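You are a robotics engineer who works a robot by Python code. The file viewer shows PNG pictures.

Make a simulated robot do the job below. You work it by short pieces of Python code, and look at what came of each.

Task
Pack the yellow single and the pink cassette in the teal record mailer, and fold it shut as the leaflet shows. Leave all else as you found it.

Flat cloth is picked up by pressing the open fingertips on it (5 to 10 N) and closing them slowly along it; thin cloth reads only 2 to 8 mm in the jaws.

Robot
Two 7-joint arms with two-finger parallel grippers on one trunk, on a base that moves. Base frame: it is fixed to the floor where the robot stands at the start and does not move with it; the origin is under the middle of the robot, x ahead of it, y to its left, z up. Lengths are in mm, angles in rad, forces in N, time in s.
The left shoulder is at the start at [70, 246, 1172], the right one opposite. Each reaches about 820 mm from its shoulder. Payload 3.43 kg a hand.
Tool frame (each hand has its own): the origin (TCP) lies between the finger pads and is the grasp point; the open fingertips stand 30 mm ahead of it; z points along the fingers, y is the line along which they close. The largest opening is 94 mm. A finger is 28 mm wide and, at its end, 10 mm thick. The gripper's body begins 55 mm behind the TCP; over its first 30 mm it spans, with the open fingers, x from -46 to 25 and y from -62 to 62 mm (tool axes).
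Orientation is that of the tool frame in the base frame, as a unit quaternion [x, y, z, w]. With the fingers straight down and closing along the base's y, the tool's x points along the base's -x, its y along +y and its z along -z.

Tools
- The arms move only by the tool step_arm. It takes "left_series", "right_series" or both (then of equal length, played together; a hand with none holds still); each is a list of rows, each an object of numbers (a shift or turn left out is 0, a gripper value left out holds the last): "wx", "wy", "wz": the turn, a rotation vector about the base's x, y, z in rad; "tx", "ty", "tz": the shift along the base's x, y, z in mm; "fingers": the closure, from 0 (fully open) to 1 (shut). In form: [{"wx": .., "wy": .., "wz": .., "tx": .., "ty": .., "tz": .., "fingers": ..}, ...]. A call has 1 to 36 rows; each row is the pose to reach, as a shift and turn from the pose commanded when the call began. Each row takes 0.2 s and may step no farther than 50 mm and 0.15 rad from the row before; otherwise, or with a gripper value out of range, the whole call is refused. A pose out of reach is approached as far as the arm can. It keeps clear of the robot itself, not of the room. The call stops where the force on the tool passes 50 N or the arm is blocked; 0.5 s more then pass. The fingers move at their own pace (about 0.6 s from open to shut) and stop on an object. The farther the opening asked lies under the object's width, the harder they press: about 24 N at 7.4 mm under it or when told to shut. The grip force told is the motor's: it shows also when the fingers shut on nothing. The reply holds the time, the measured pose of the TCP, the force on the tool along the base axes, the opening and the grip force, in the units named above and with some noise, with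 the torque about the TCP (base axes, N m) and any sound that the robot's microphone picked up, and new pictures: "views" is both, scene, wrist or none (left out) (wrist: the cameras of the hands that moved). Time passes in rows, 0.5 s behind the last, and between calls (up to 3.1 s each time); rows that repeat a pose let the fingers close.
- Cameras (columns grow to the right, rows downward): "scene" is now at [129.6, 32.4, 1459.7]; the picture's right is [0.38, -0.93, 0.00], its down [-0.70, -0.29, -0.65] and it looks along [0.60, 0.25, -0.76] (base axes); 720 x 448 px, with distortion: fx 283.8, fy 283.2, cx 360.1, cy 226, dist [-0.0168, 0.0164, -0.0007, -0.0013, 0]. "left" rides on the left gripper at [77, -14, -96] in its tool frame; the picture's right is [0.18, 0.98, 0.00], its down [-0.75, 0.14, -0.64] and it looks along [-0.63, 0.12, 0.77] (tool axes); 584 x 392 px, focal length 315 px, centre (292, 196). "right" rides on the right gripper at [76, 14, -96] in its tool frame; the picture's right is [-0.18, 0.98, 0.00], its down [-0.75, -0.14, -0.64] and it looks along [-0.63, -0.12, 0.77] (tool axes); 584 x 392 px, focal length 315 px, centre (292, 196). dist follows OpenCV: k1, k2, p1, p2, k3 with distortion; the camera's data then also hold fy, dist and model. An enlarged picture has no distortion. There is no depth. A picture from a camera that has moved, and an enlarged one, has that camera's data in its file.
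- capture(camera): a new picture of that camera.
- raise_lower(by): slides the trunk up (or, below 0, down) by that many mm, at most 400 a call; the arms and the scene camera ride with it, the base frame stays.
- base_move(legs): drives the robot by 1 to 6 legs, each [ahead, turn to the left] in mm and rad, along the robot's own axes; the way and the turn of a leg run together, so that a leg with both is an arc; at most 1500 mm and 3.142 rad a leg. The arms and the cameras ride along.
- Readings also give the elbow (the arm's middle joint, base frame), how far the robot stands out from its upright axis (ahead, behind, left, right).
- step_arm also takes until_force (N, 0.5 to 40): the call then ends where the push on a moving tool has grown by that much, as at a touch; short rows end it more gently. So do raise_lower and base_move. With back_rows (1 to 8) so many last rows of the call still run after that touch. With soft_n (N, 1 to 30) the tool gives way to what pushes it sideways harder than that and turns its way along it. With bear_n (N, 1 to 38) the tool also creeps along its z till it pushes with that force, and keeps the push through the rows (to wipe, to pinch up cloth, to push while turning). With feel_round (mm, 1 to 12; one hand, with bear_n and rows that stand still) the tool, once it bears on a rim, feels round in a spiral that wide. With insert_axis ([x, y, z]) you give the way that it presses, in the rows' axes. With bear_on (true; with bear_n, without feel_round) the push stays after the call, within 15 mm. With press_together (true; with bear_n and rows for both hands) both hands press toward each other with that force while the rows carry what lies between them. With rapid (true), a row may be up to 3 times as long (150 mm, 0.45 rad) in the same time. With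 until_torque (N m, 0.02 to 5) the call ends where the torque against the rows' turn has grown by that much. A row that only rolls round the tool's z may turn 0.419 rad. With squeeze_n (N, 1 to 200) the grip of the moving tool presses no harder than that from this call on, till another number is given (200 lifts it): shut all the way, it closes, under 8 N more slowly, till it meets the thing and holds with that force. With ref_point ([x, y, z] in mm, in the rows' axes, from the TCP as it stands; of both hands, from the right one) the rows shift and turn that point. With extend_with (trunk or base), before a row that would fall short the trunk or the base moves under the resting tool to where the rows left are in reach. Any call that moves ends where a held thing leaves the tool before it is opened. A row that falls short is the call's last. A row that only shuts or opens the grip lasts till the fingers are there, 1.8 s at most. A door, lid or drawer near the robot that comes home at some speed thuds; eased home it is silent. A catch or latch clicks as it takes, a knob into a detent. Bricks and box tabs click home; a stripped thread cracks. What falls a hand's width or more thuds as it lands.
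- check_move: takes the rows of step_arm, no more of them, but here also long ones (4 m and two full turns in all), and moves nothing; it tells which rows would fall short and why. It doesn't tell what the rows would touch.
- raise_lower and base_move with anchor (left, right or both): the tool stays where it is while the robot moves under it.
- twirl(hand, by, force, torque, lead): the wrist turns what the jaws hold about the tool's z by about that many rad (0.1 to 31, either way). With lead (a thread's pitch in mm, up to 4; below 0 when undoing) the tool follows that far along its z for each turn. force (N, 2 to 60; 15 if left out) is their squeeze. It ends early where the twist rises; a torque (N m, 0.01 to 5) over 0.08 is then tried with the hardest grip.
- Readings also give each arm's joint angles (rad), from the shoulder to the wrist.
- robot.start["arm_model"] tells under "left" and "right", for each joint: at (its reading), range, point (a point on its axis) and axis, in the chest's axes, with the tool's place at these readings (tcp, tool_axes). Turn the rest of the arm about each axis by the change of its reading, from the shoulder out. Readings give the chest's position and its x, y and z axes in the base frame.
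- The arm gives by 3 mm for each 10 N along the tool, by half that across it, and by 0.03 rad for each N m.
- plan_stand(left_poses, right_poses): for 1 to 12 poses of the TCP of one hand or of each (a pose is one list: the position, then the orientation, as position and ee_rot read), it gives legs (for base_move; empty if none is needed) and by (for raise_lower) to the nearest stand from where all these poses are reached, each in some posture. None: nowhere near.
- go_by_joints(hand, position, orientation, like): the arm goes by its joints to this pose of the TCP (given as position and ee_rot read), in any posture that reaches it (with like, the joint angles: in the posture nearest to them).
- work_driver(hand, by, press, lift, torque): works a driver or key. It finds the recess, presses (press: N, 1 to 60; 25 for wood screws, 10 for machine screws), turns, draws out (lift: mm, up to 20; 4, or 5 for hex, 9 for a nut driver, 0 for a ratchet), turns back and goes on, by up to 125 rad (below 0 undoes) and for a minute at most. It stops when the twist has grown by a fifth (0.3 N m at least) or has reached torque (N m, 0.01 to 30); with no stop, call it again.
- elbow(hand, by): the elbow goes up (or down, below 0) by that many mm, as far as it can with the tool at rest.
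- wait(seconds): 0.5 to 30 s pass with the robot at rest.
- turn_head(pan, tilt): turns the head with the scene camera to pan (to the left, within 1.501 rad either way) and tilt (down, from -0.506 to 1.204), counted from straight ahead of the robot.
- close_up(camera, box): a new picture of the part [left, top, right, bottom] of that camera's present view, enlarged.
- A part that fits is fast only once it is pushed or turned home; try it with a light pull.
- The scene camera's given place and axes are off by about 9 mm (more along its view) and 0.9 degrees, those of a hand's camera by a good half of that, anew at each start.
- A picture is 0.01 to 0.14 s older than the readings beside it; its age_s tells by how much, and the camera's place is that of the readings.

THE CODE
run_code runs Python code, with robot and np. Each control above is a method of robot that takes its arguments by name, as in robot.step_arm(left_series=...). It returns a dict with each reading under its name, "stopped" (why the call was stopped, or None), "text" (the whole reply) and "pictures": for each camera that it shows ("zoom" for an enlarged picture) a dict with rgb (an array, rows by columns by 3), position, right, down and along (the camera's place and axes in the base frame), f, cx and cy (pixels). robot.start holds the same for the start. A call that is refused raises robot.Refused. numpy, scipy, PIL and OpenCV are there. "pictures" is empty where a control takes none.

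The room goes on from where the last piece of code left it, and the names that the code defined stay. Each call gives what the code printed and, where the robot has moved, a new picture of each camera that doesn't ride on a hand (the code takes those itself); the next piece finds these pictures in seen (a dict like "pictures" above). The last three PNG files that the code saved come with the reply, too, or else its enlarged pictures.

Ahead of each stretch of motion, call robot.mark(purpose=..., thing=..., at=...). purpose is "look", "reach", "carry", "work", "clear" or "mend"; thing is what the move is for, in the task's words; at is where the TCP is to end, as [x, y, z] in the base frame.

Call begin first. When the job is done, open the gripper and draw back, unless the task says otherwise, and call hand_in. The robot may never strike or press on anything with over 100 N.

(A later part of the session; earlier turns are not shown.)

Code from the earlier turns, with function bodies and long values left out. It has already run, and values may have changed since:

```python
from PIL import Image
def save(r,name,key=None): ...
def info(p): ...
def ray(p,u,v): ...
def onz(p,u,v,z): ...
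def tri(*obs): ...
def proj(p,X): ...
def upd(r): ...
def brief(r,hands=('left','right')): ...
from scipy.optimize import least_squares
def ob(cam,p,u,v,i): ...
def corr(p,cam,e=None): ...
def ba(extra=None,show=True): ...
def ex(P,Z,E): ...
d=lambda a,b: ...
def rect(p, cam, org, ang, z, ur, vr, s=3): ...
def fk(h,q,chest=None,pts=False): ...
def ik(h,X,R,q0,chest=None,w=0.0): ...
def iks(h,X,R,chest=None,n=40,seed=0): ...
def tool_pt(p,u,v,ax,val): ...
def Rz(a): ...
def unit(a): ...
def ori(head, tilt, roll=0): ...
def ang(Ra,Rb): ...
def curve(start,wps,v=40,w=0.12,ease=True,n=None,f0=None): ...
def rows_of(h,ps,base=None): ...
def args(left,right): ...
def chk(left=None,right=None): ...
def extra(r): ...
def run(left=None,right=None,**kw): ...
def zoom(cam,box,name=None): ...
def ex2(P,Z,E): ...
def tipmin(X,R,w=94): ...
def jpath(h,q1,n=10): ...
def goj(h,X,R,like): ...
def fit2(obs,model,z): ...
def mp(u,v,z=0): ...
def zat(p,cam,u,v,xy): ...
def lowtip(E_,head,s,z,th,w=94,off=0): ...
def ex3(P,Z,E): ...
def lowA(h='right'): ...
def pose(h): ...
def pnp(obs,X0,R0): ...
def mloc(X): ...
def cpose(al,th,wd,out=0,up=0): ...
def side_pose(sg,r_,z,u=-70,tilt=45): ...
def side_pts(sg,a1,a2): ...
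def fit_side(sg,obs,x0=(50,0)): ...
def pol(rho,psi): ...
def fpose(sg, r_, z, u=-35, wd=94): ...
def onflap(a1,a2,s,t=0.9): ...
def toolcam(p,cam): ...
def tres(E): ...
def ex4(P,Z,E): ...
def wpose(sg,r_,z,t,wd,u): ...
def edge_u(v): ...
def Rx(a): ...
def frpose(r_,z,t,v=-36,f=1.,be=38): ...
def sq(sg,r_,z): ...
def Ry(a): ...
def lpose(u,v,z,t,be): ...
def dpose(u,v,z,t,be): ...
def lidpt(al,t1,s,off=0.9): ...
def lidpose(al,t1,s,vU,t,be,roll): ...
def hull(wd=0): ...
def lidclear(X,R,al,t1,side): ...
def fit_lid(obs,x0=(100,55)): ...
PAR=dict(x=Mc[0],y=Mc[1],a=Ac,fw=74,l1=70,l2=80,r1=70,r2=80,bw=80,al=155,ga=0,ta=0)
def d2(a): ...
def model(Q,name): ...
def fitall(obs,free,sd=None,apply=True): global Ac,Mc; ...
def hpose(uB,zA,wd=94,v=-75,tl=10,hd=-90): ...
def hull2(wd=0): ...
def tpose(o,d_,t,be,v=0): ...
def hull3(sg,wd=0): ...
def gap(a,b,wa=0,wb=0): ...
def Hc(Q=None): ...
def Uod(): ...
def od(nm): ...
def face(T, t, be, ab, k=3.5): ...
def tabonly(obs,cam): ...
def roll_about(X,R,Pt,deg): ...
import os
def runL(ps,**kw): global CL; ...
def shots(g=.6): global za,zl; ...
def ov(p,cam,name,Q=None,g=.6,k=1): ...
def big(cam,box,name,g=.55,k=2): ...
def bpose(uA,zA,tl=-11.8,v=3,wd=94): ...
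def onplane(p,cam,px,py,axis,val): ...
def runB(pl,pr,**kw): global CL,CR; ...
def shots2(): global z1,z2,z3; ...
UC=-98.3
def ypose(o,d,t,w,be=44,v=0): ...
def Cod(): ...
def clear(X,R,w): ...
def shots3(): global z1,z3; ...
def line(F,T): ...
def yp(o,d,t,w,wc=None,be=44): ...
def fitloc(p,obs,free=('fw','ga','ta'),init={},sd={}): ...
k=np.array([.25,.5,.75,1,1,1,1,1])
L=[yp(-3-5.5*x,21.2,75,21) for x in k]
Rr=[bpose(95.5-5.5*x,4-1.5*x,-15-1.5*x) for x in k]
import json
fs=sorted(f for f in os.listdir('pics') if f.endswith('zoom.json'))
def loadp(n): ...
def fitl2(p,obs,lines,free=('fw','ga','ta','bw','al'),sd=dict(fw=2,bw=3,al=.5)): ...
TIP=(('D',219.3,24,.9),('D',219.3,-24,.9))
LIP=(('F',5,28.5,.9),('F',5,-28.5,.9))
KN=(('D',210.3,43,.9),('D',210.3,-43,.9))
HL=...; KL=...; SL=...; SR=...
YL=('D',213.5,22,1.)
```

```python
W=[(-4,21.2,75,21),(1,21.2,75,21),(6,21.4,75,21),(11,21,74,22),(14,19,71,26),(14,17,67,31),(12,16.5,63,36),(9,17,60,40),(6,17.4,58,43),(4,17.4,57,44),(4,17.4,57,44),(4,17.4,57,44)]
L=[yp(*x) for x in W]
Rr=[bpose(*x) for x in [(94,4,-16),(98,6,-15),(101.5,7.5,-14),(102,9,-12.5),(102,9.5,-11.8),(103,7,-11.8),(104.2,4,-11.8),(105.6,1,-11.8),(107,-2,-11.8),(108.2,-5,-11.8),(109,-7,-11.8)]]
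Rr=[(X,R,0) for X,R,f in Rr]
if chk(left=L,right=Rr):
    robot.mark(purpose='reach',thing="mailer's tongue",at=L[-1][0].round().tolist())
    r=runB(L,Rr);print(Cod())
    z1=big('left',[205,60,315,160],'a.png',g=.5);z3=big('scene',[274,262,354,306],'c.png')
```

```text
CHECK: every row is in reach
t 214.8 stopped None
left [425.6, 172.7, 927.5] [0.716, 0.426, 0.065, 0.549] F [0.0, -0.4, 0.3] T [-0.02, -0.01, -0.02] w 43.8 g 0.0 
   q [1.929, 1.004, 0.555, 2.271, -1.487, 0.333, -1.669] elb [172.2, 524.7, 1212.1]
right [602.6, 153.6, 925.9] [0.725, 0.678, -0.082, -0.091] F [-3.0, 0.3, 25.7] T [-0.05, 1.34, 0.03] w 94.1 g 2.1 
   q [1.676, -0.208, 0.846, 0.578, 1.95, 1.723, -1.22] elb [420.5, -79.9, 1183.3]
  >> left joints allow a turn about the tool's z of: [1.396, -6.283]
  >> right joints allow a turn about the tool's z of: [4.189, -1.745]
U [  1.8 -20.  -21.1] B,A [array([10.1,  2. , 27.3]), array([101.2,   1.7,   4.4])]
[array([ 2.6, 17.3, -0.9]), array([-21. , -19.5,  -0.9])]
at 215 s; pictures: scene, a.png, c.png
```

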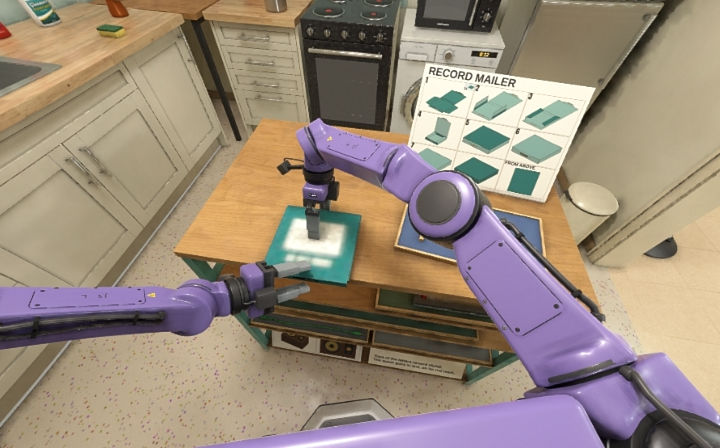

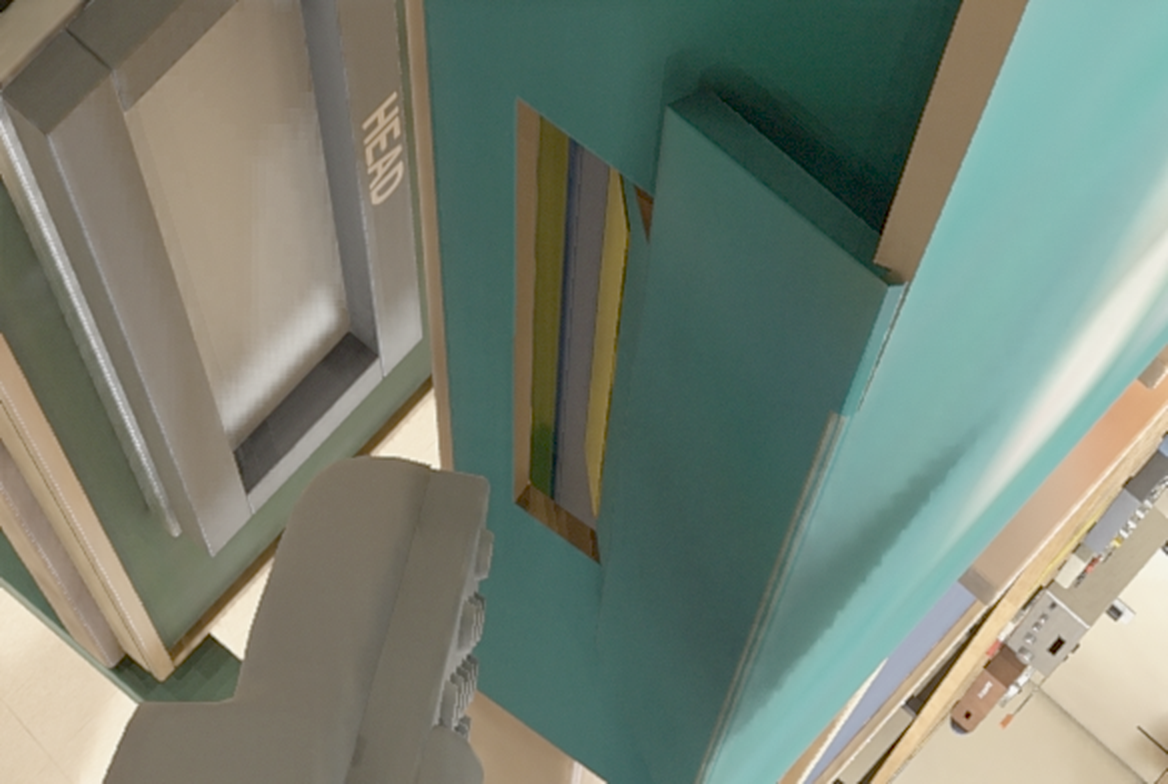

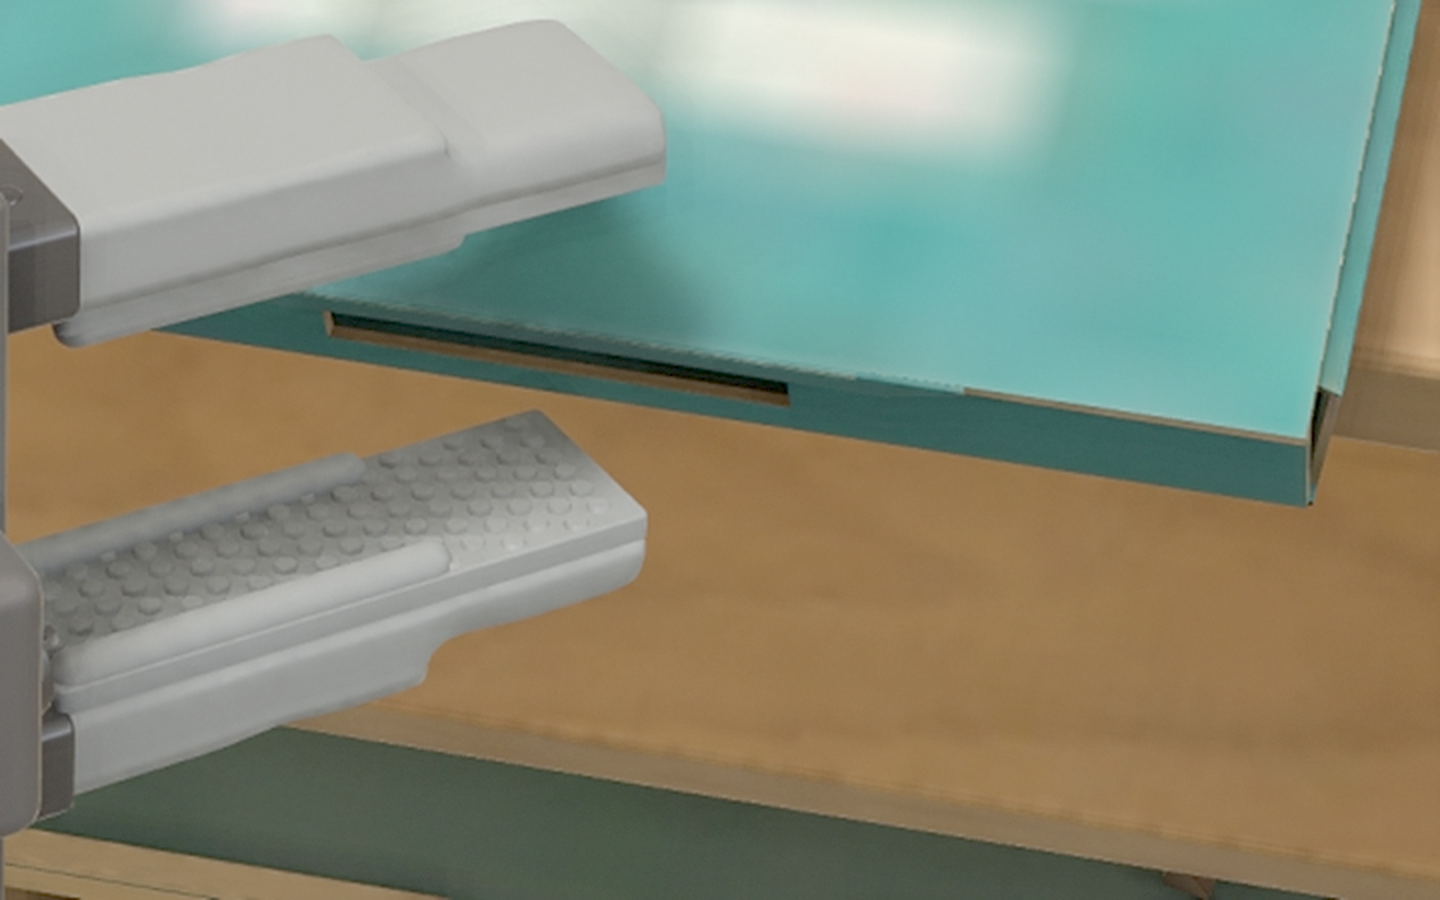

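```python
PAR.update(ga=105,ta=29)
def rel(p,s,px,free=('fw','ga','ta','bw','al'),dv=0):
    Q=dict(PAR);Q.update(zip(free,s.x[4:]));Q['a']=PAR['a']+s.x[3];K=model(Q,('D',210.3,0,0))+s.x[:3];Lp=model(Q,('F',5,0,.9))+s.x[:3];Rb=Rz(Q['a'])
    q=corr(p,'l');cv=lambda P:np.array([-(Rb.T@(P-K))[0],-(P-K)[2]]).round(1);out=[]
    for u,v in px:
        dr=np.array(q['along'])+(u/2-q['cx'])/q['f']*np.array(q['right'])+(v/2-q['cy'])/q['f']*np.array(q['down'])
        t=(dv-(Rb.T@(q['position']-K))[1])/(Rb.T@dr)[1];out.append(cv(q['position']+t*dr))
    print('lip',cv(Lp),'points',out,'knee od',(UC-mloc(K)[0]).round(1),(27.4-mloc(K)[2]).round(1))
s=fitl2(z1,[(519,98,SL),(514,504,SR),(667,105,KL),(900,287,HL),(630,215,YL)],[(610,166,*TIP),(584,450,*TIP),(647,240,*KN)])
rel(z1,s,[(488,478),(432,467),(360,457)])
p=loadp(498);s=fitl2(p,[(457,252,SL),(639,242,KL),(932,377,HL),(567,335,YL)],[(520,279,*TIP),(484,458,*TIP),(431,450,*LIP),(604,349,*KN)])
rel(p,s,[(533,472),(480,461),(420,452)])
obs=[('s',z3,395,204,('F',5,-28.5,.9)),('s',z3,163,167.5,('F',5,28.5,.9)),('s',z3,653,253,('F',0,-96.5,.9)),('s',z3,653,219.5,('D',196.3,-96.5,.9)),('s',z3,482,195,('D',196.3,-53,.9))]
fitall(obs,['x','y','a'],dict(x=6,y=3,a=1),apply=False);print(PAR)
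```

```text
[3.3 1.7 0.9 0.3] {'fw': (88.3, 2.0), 'ga': (105.6, 1.0), 'ta': (27.0, 1.7), 'bw': (93.7, 0.8), 'al': (180.3, 0.1)} res [-0.   0.2  0.  -0.3 -0.  -0.6 -0.  -0.1 -0.2  0.8 -0.1 -0.1 -0. ]
lip [-0.3  8.9] points [array([6.9, 4.8]), array([8.6, 7.5]), array([10.9, 10.8])] knee od -3.7 13.5
[4.  1.9 1.  0.6] {'fw': (88.3, 2.0), 'ga': (105.1, 1.3), 'ta': (29.3, 1.9), 'bw': (93.7, 0.9), 'al': (180.2, 0.1)} res [-0.1 -0.   0.1 -0.1 -0.  -0.  -0.2  0.1 -0.  -0.  -0.  -0.1]
lip [-0.4  9.2] points [array([-1.1,  2.5]), array([-0.1,  5.8]), array([1.1, 9.3])] knee od -4.2 13.1
{'x': 542.5, 'y': 154.8, 'a': -3.5} res mm [-1.1  0.3  2.2  0.8  1.   0.6 -0.4 -0.4 -1.8 -1.2]
{'x': np.float64(539.7109526866165), 'y': np.float64(155.63501331038336), 'a': np.float64(-3.62307925430861), 'fw': np.float64(88.27110786614011), 'l1': np.float64(83.38435712792796), 'l2': 110, 'r1': np.float64(80.69906634046403), 'r2': 110, 'bw': np.float64(94.37824492410256), 'al': np.float64(179.8020382859835), 'ga': 105, 'ta': 29}
at 215 s; pictures: none, as the robot has not moved
```

```python
W=[(0,17.4,57),(-3,17.4,57),(-5,17.1,57),(-7,15.6,58),(-9,14,60),(-11,12.2,62),(-12.6,10.2,64),(-12.6,10.2,64),(-12.6,10.2,64)]
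L=[yp(o,d,t,44) for o,d,t in W]
robot.mark(purpose='work',thing="mailer's tongue",at=yp(-8,16,64,44)[0].round().tolist())
r=runL(L,until_force=25);print(Cod())
z1=big('left',[215,60,325,160],'a.png',g=.5);z3=big('scene',[274,262,354,306],'c.png')
```

```text
t 217.1 stopped None
left [434.4, 174.5, 926.4] [0.712, 0.398, 0.099, 0.57] F [-7.8, 0.5, -10.5] T [0.17, 0.45, -0.07] w 46.6 g 6.8 
   q [1.854, 1.009, 0.607, 2.241, -1.538, 0.401, -1.754] elb [173.7, 526.9, 1199.5]
  >> left joints allow a turn about the tool's z of: [1.222, -4.712]
U [ -6.9 -21.  -19.5] right F [3.6, 1.7, 25.5]
[array([-9.1, 17.4,  0.8]), array([-30.3, -24.1,   0.6])]
at 217 s; pictures: scene, a.png, c.png
```

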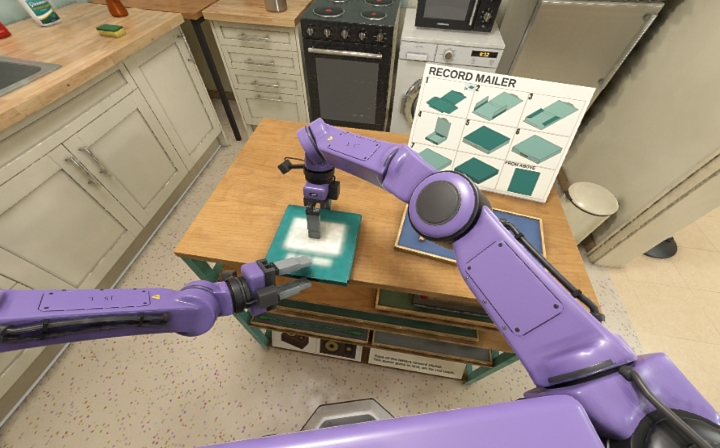

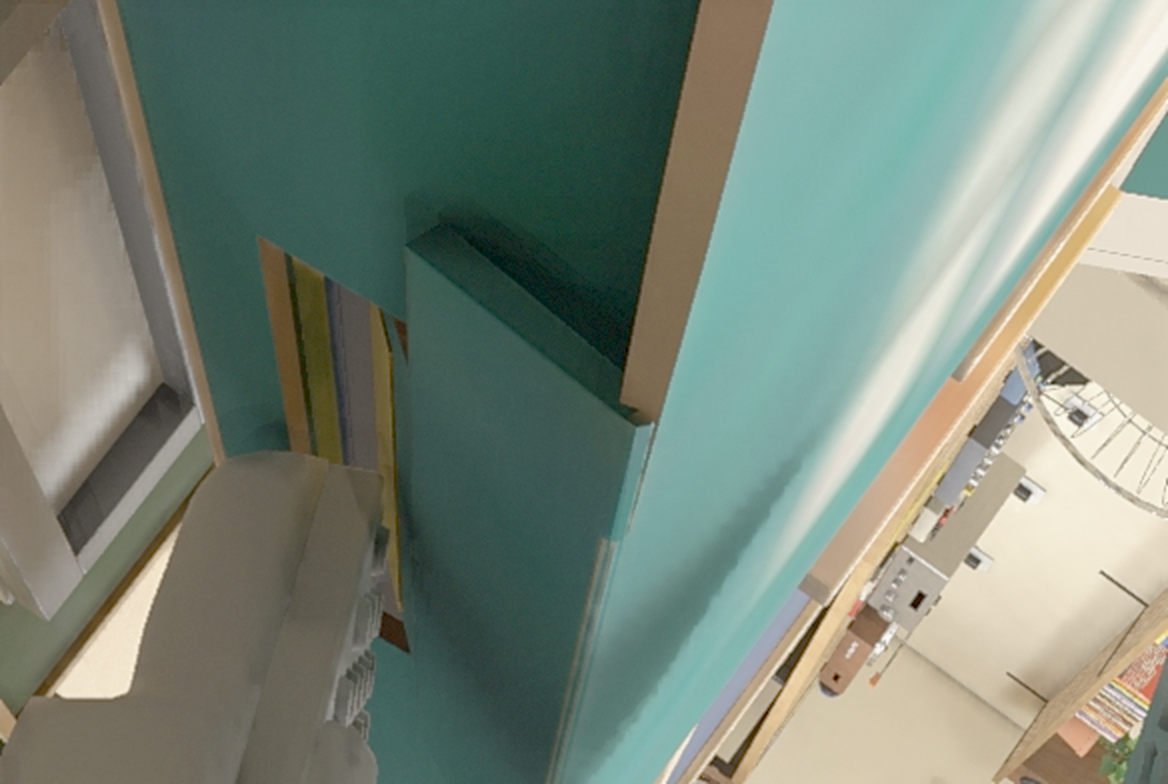

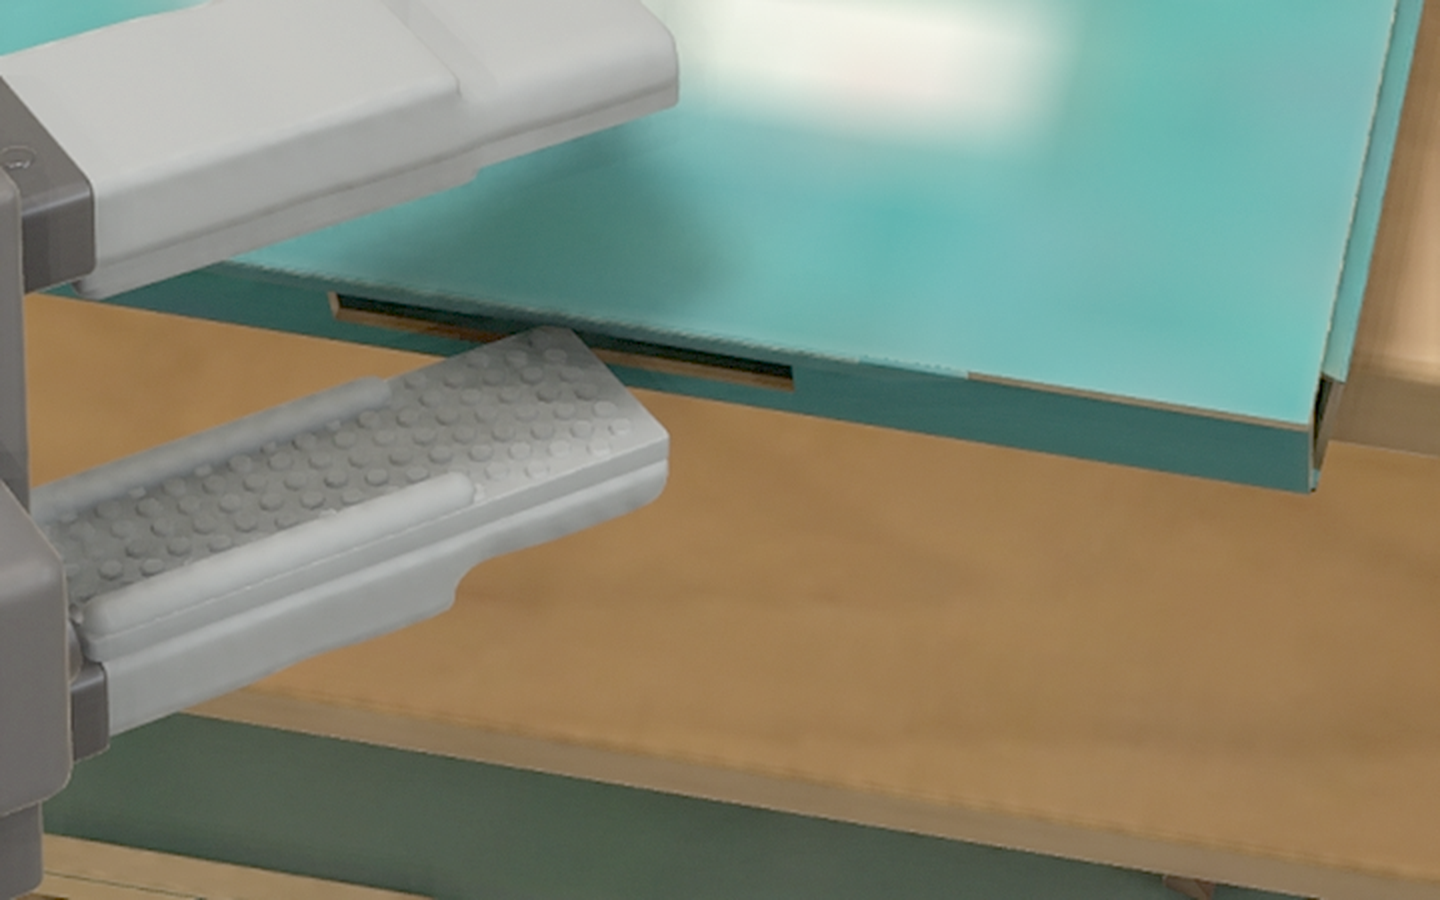

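```python
s=fitl2(z1,[(258,235,SL),(405,246,KL),(648,425,HL),(391,348,YL)],[(371,305,*TIP),(376,460,*TIP),(290,448,*LIP),(409,362,*KN)])
rel(z1,s,[(379,474),(328,462),(290,452),(262,451)],dv=1)
line(r['left_wrist_force'],r['left_torque'])
z2=big('left',[215,90,285,140],'b.png',g=.45)
```

```text
[ 6.7 -2.   0.3 -0.1] {'fw': (88.3, 2.0), 'ga': (105.4, 1.1), 'ta': (26.3, 1.6), 'bw': (93.6, 0.8), 'al': (180.0, 0.1)} res [-0.1 -0.   0.1 -0.2 -0.  -0.1 -0.1  0.4  0.1 -0.2 -0.1  0. ]
lip [-0.3  9.6] points [array([-1.8,  4.5]), array([-0.6,  7.2]), array([0.2, 9.2]), array([ 1.2, 10.5])] knee od -7.2 13.4
[  8.2 -43.   26. ] [ 10.2 -26.1  28. ] [12.3 -9.3 30. ] [14.3  7.5 32. ]  dir [-0.12 -0.99 -0.12]
[13.4 -0.  31.1] [13.  -3.  30.7] [12.7 -6.  30.4]
at 217 s; pictures: b.png
```

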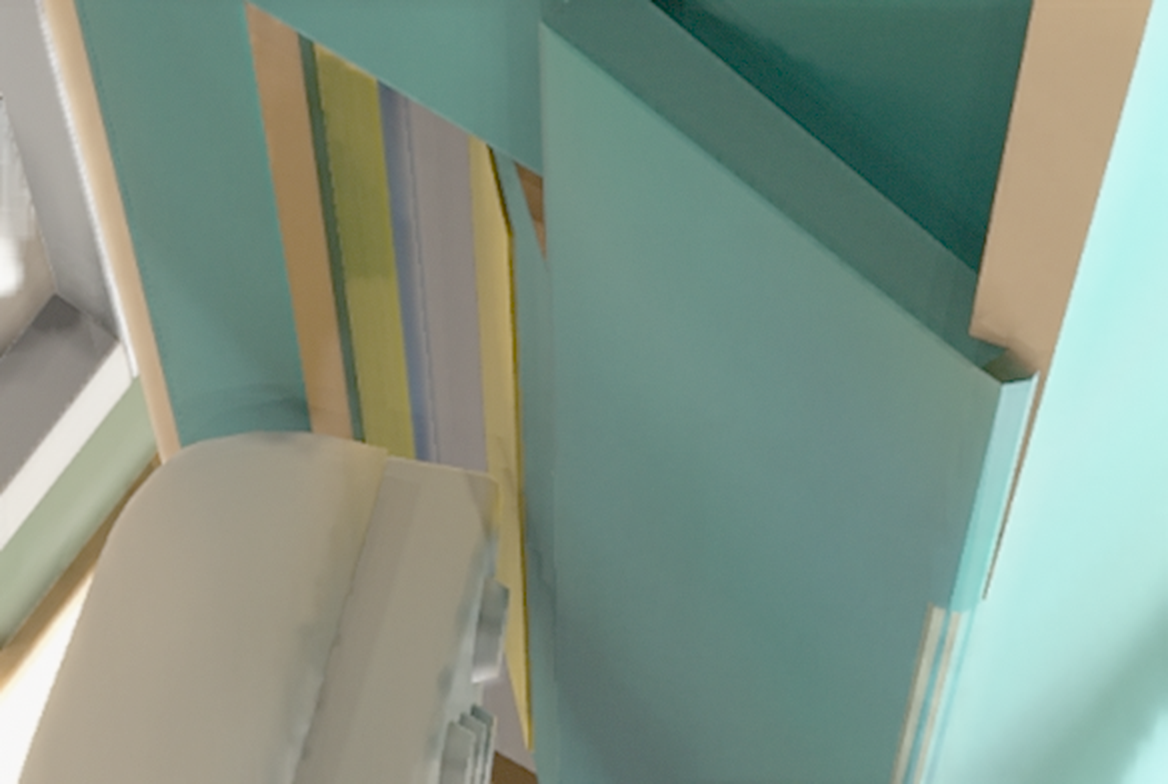

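```python
W=[(-12.4,11,62,40),(-12,12,60,36),(-11.8,12.5,59,32),(-11.8,12.6,59,28),(-11.8,12.6,59,24),(-11.6,13,59,21,20),(-11.2,14.2,59,20.5,16.5),(-10.8,15.4,59,20,13),(-10.6,16,59,19.5,9),(-10.6,16,59,19.5,9),(-10.6,16,59,19.5,9)]
L=[yp(*x) for x in W]
robot.mark(purpose='work',thing="mailer's tongue",at=L[-1][0].round().tolist())
r=runL(L);print(Cod())
z1=big('left',[215,60,335,170],'a.png',g=.5);z3=big('scene',[274,262,354,306],'c.png')
```

```text
t 219.7 stopped None
left [431.6, 173.2, 915.9] [0.714, 0.416, 0.074, 0.558] F [-5.0, 0.5, 0.1] T [-0.08, 0.05, -0.01] w 19.3 g 21.0 
   q [1.854, 0.993, 0.595, 2.229, -1.545, 0.37, -1.677] elb [179.5, 524.5, 1199.7]
  >> left joints allow a turn about the tool's z of: [1.222, -6.283]
U [ -3.9  -9.7 -20.1] right F [5.3, 0.9, 25.5]
[array([-10.6,  17.2,  -0.1]), array([-20.5,   0.6,  -0.1])]
at 220 s; pictures: scene, a.png, c.png
```

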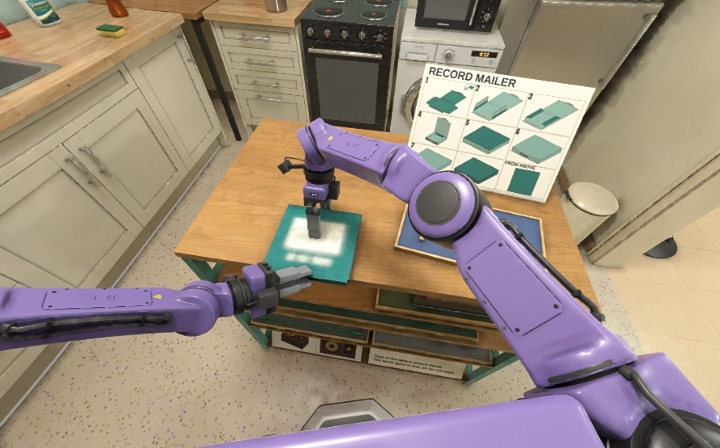

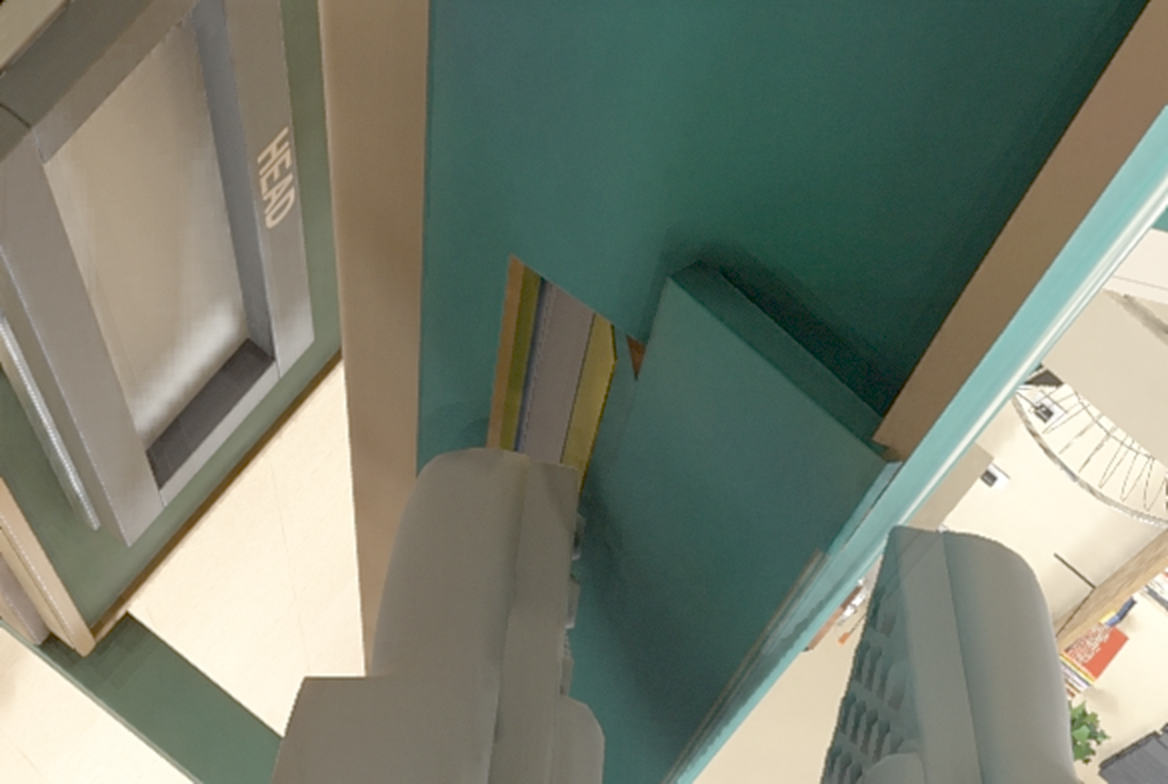

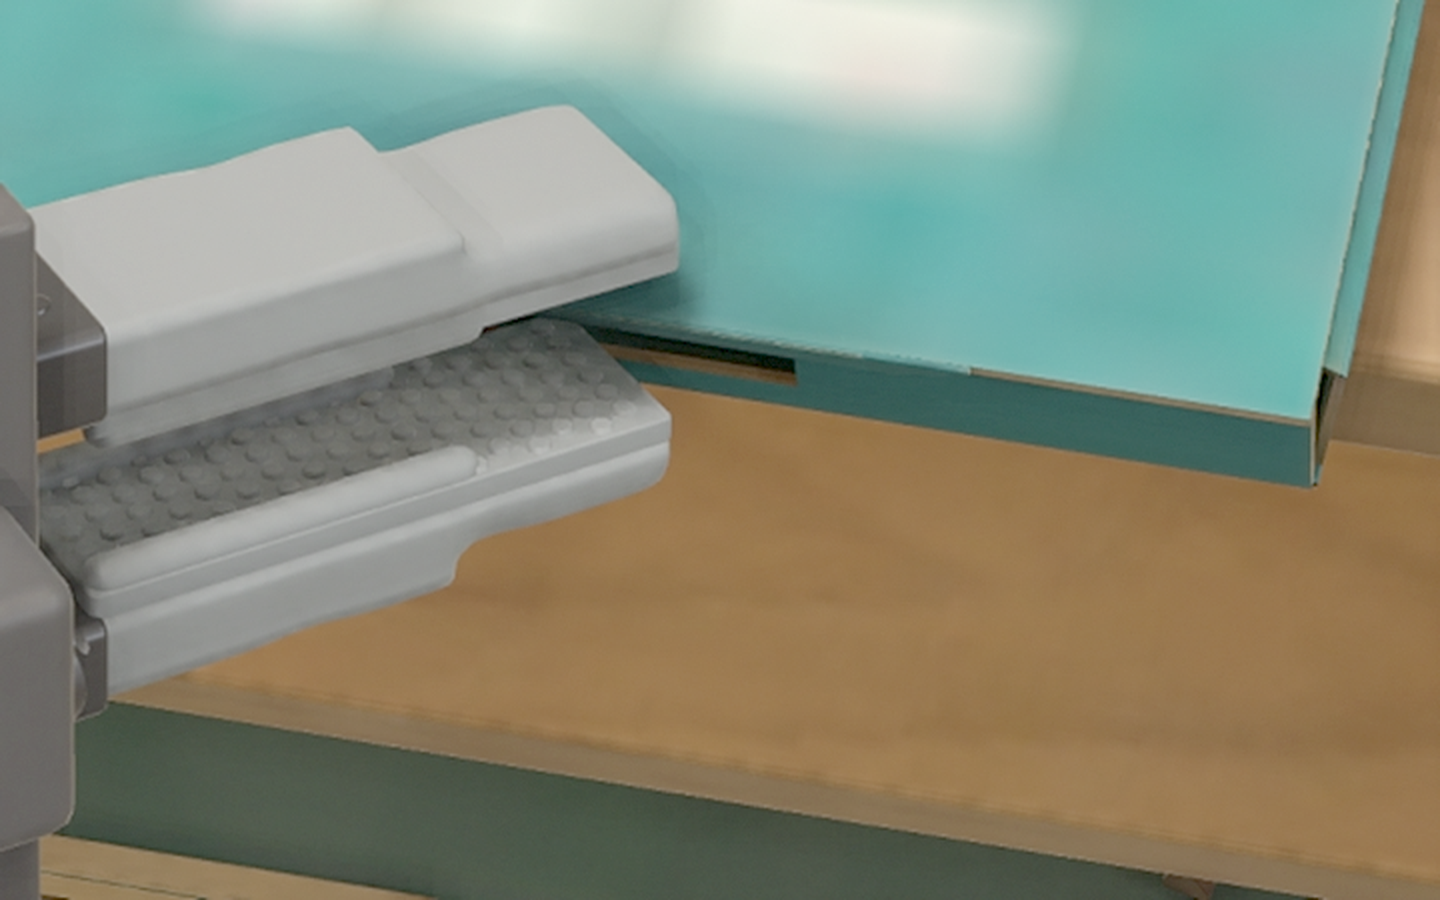

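```python
s=fitl2(z1,[(512,254,SL),(668,278,KL),(899,462,HL),(617,363,YL)],[(592,313,*TIP),(560,463,*TIP),(486,447,*LIP),(636,378,*KN)])
rel(z1,s,[(578,470),(528,457),(490,449)],dv=1)
print(r['left_torque']);z2=big('left',[240,85,310,140],'b.png',g=.45)
```

```text
[6.2 0.1 0.9 0.1] {'fw': (88.3, 2.0), 'ga': (105.2, 1.2), 'ta': (30.9, 1.7), 'bw': (93.7, 0.9), 'al': (180.1, 0.1)} res [-0.1 -0.  -0.  -0.1 -0.  -0.  -0.3  0.1 -0.1  0.  -0.1 -0.1]
lip [-0.4  9.5] points [array([-2.1,  3.6]), array([-0.6,  6.5]), array([0.5, 8.6])] knee od -6.5 12.9
[-0.08, 0.05, -0.01]
at 220 s; pictures: b.png
```

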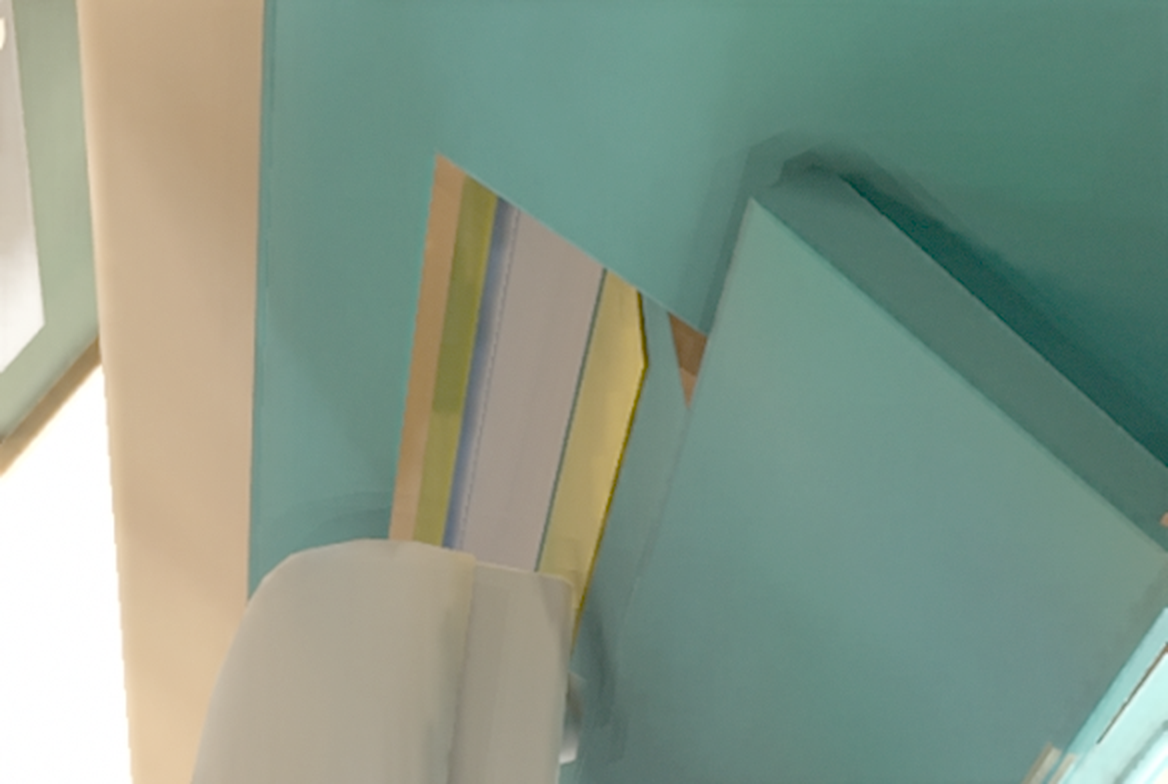

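```python
L=[yp(-10.6,16,59,19.5,0)]*10
r=runL(L);print(Cod())
z1=big('left',[215,60,335,170],'a.png',g=.5);z2=big('left',[240,85,310,140],'b.png',g=.45)
```

```text
t 221.9 stopped None
left [431.6, 173.0, 915.9] [0.714, 0.416, 0.074, 0.558] F [-4.6, 0.3, 0.7] T [-0.05, 0.01, 0.0] w 19.3 g 21.0 
   q [1.854, 0.993, 0.595, 2.229, -1.546, 0.37, -1.676] elb [179.5, 524.5, 1199.7]
  >> left joints allow a turn about the tool's z of: [1.222, -6.283]
U [ -3.9  -9.7 -20.3] right F [4.6, 1.3, 26.2]
[array([-10.6,  17.2,  -0.3]), array([-20.5,   0.6,  -0.3])]
at 222 s; pictures: scene, a.png, b.png
```

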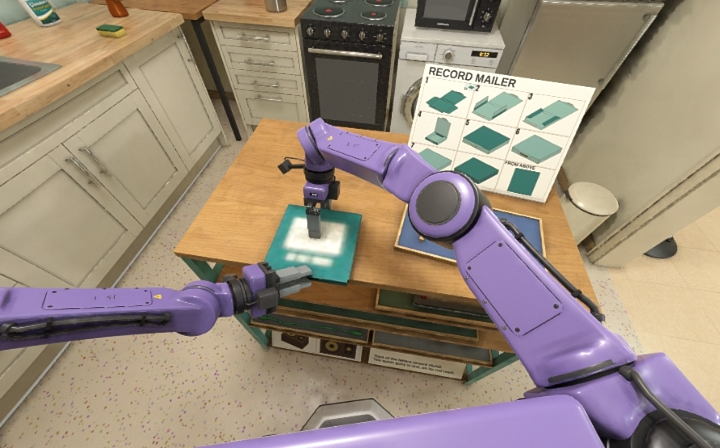

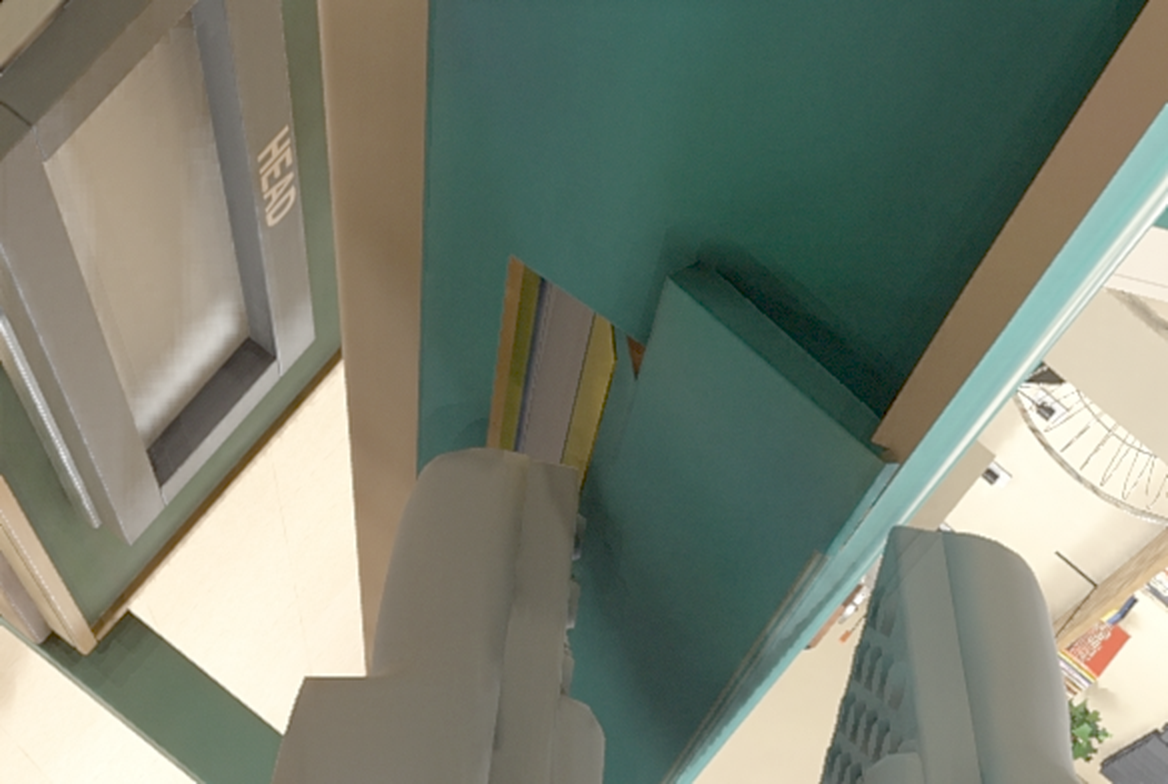

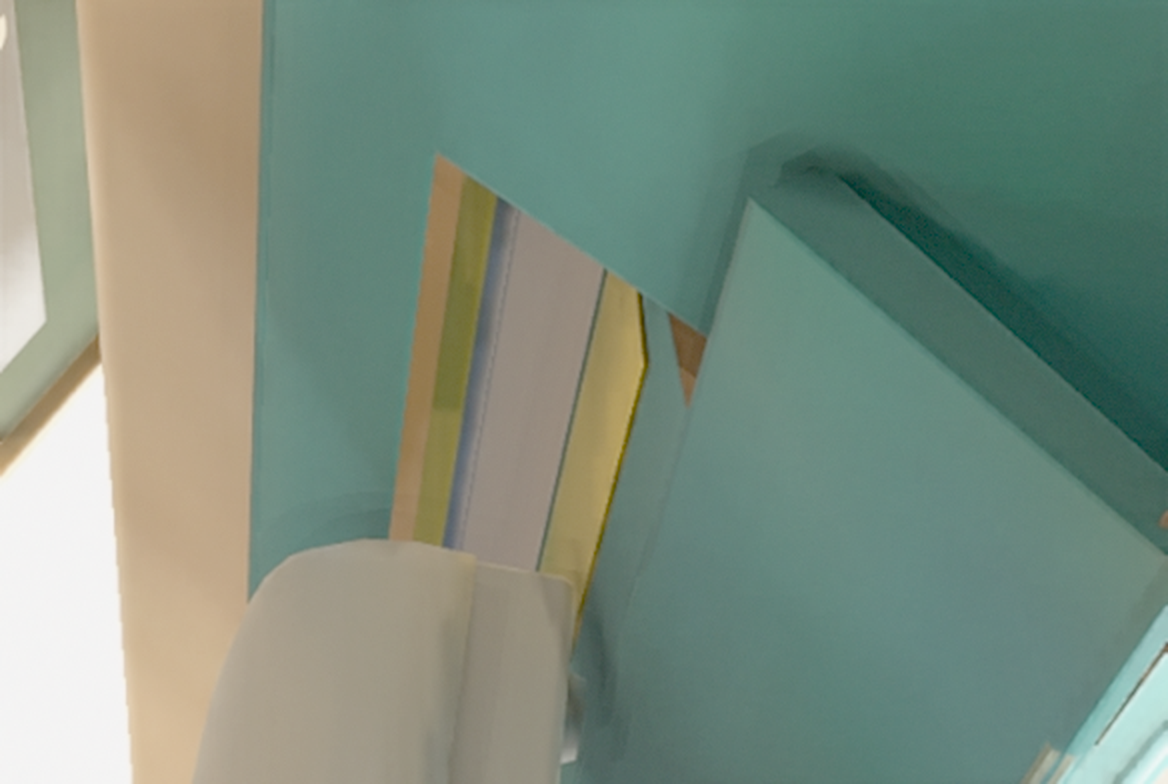

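```python
z3=big('scene',[330,255,366,295],'a.png',g=.7);zb=big('scene',[245,195,405,315],'b.png',g=.8);z4=big('scene',[340,203,372,225],'c.png',g=.7)
```

```text
at 222 s; pictures: a.png, b.png, c.png
```

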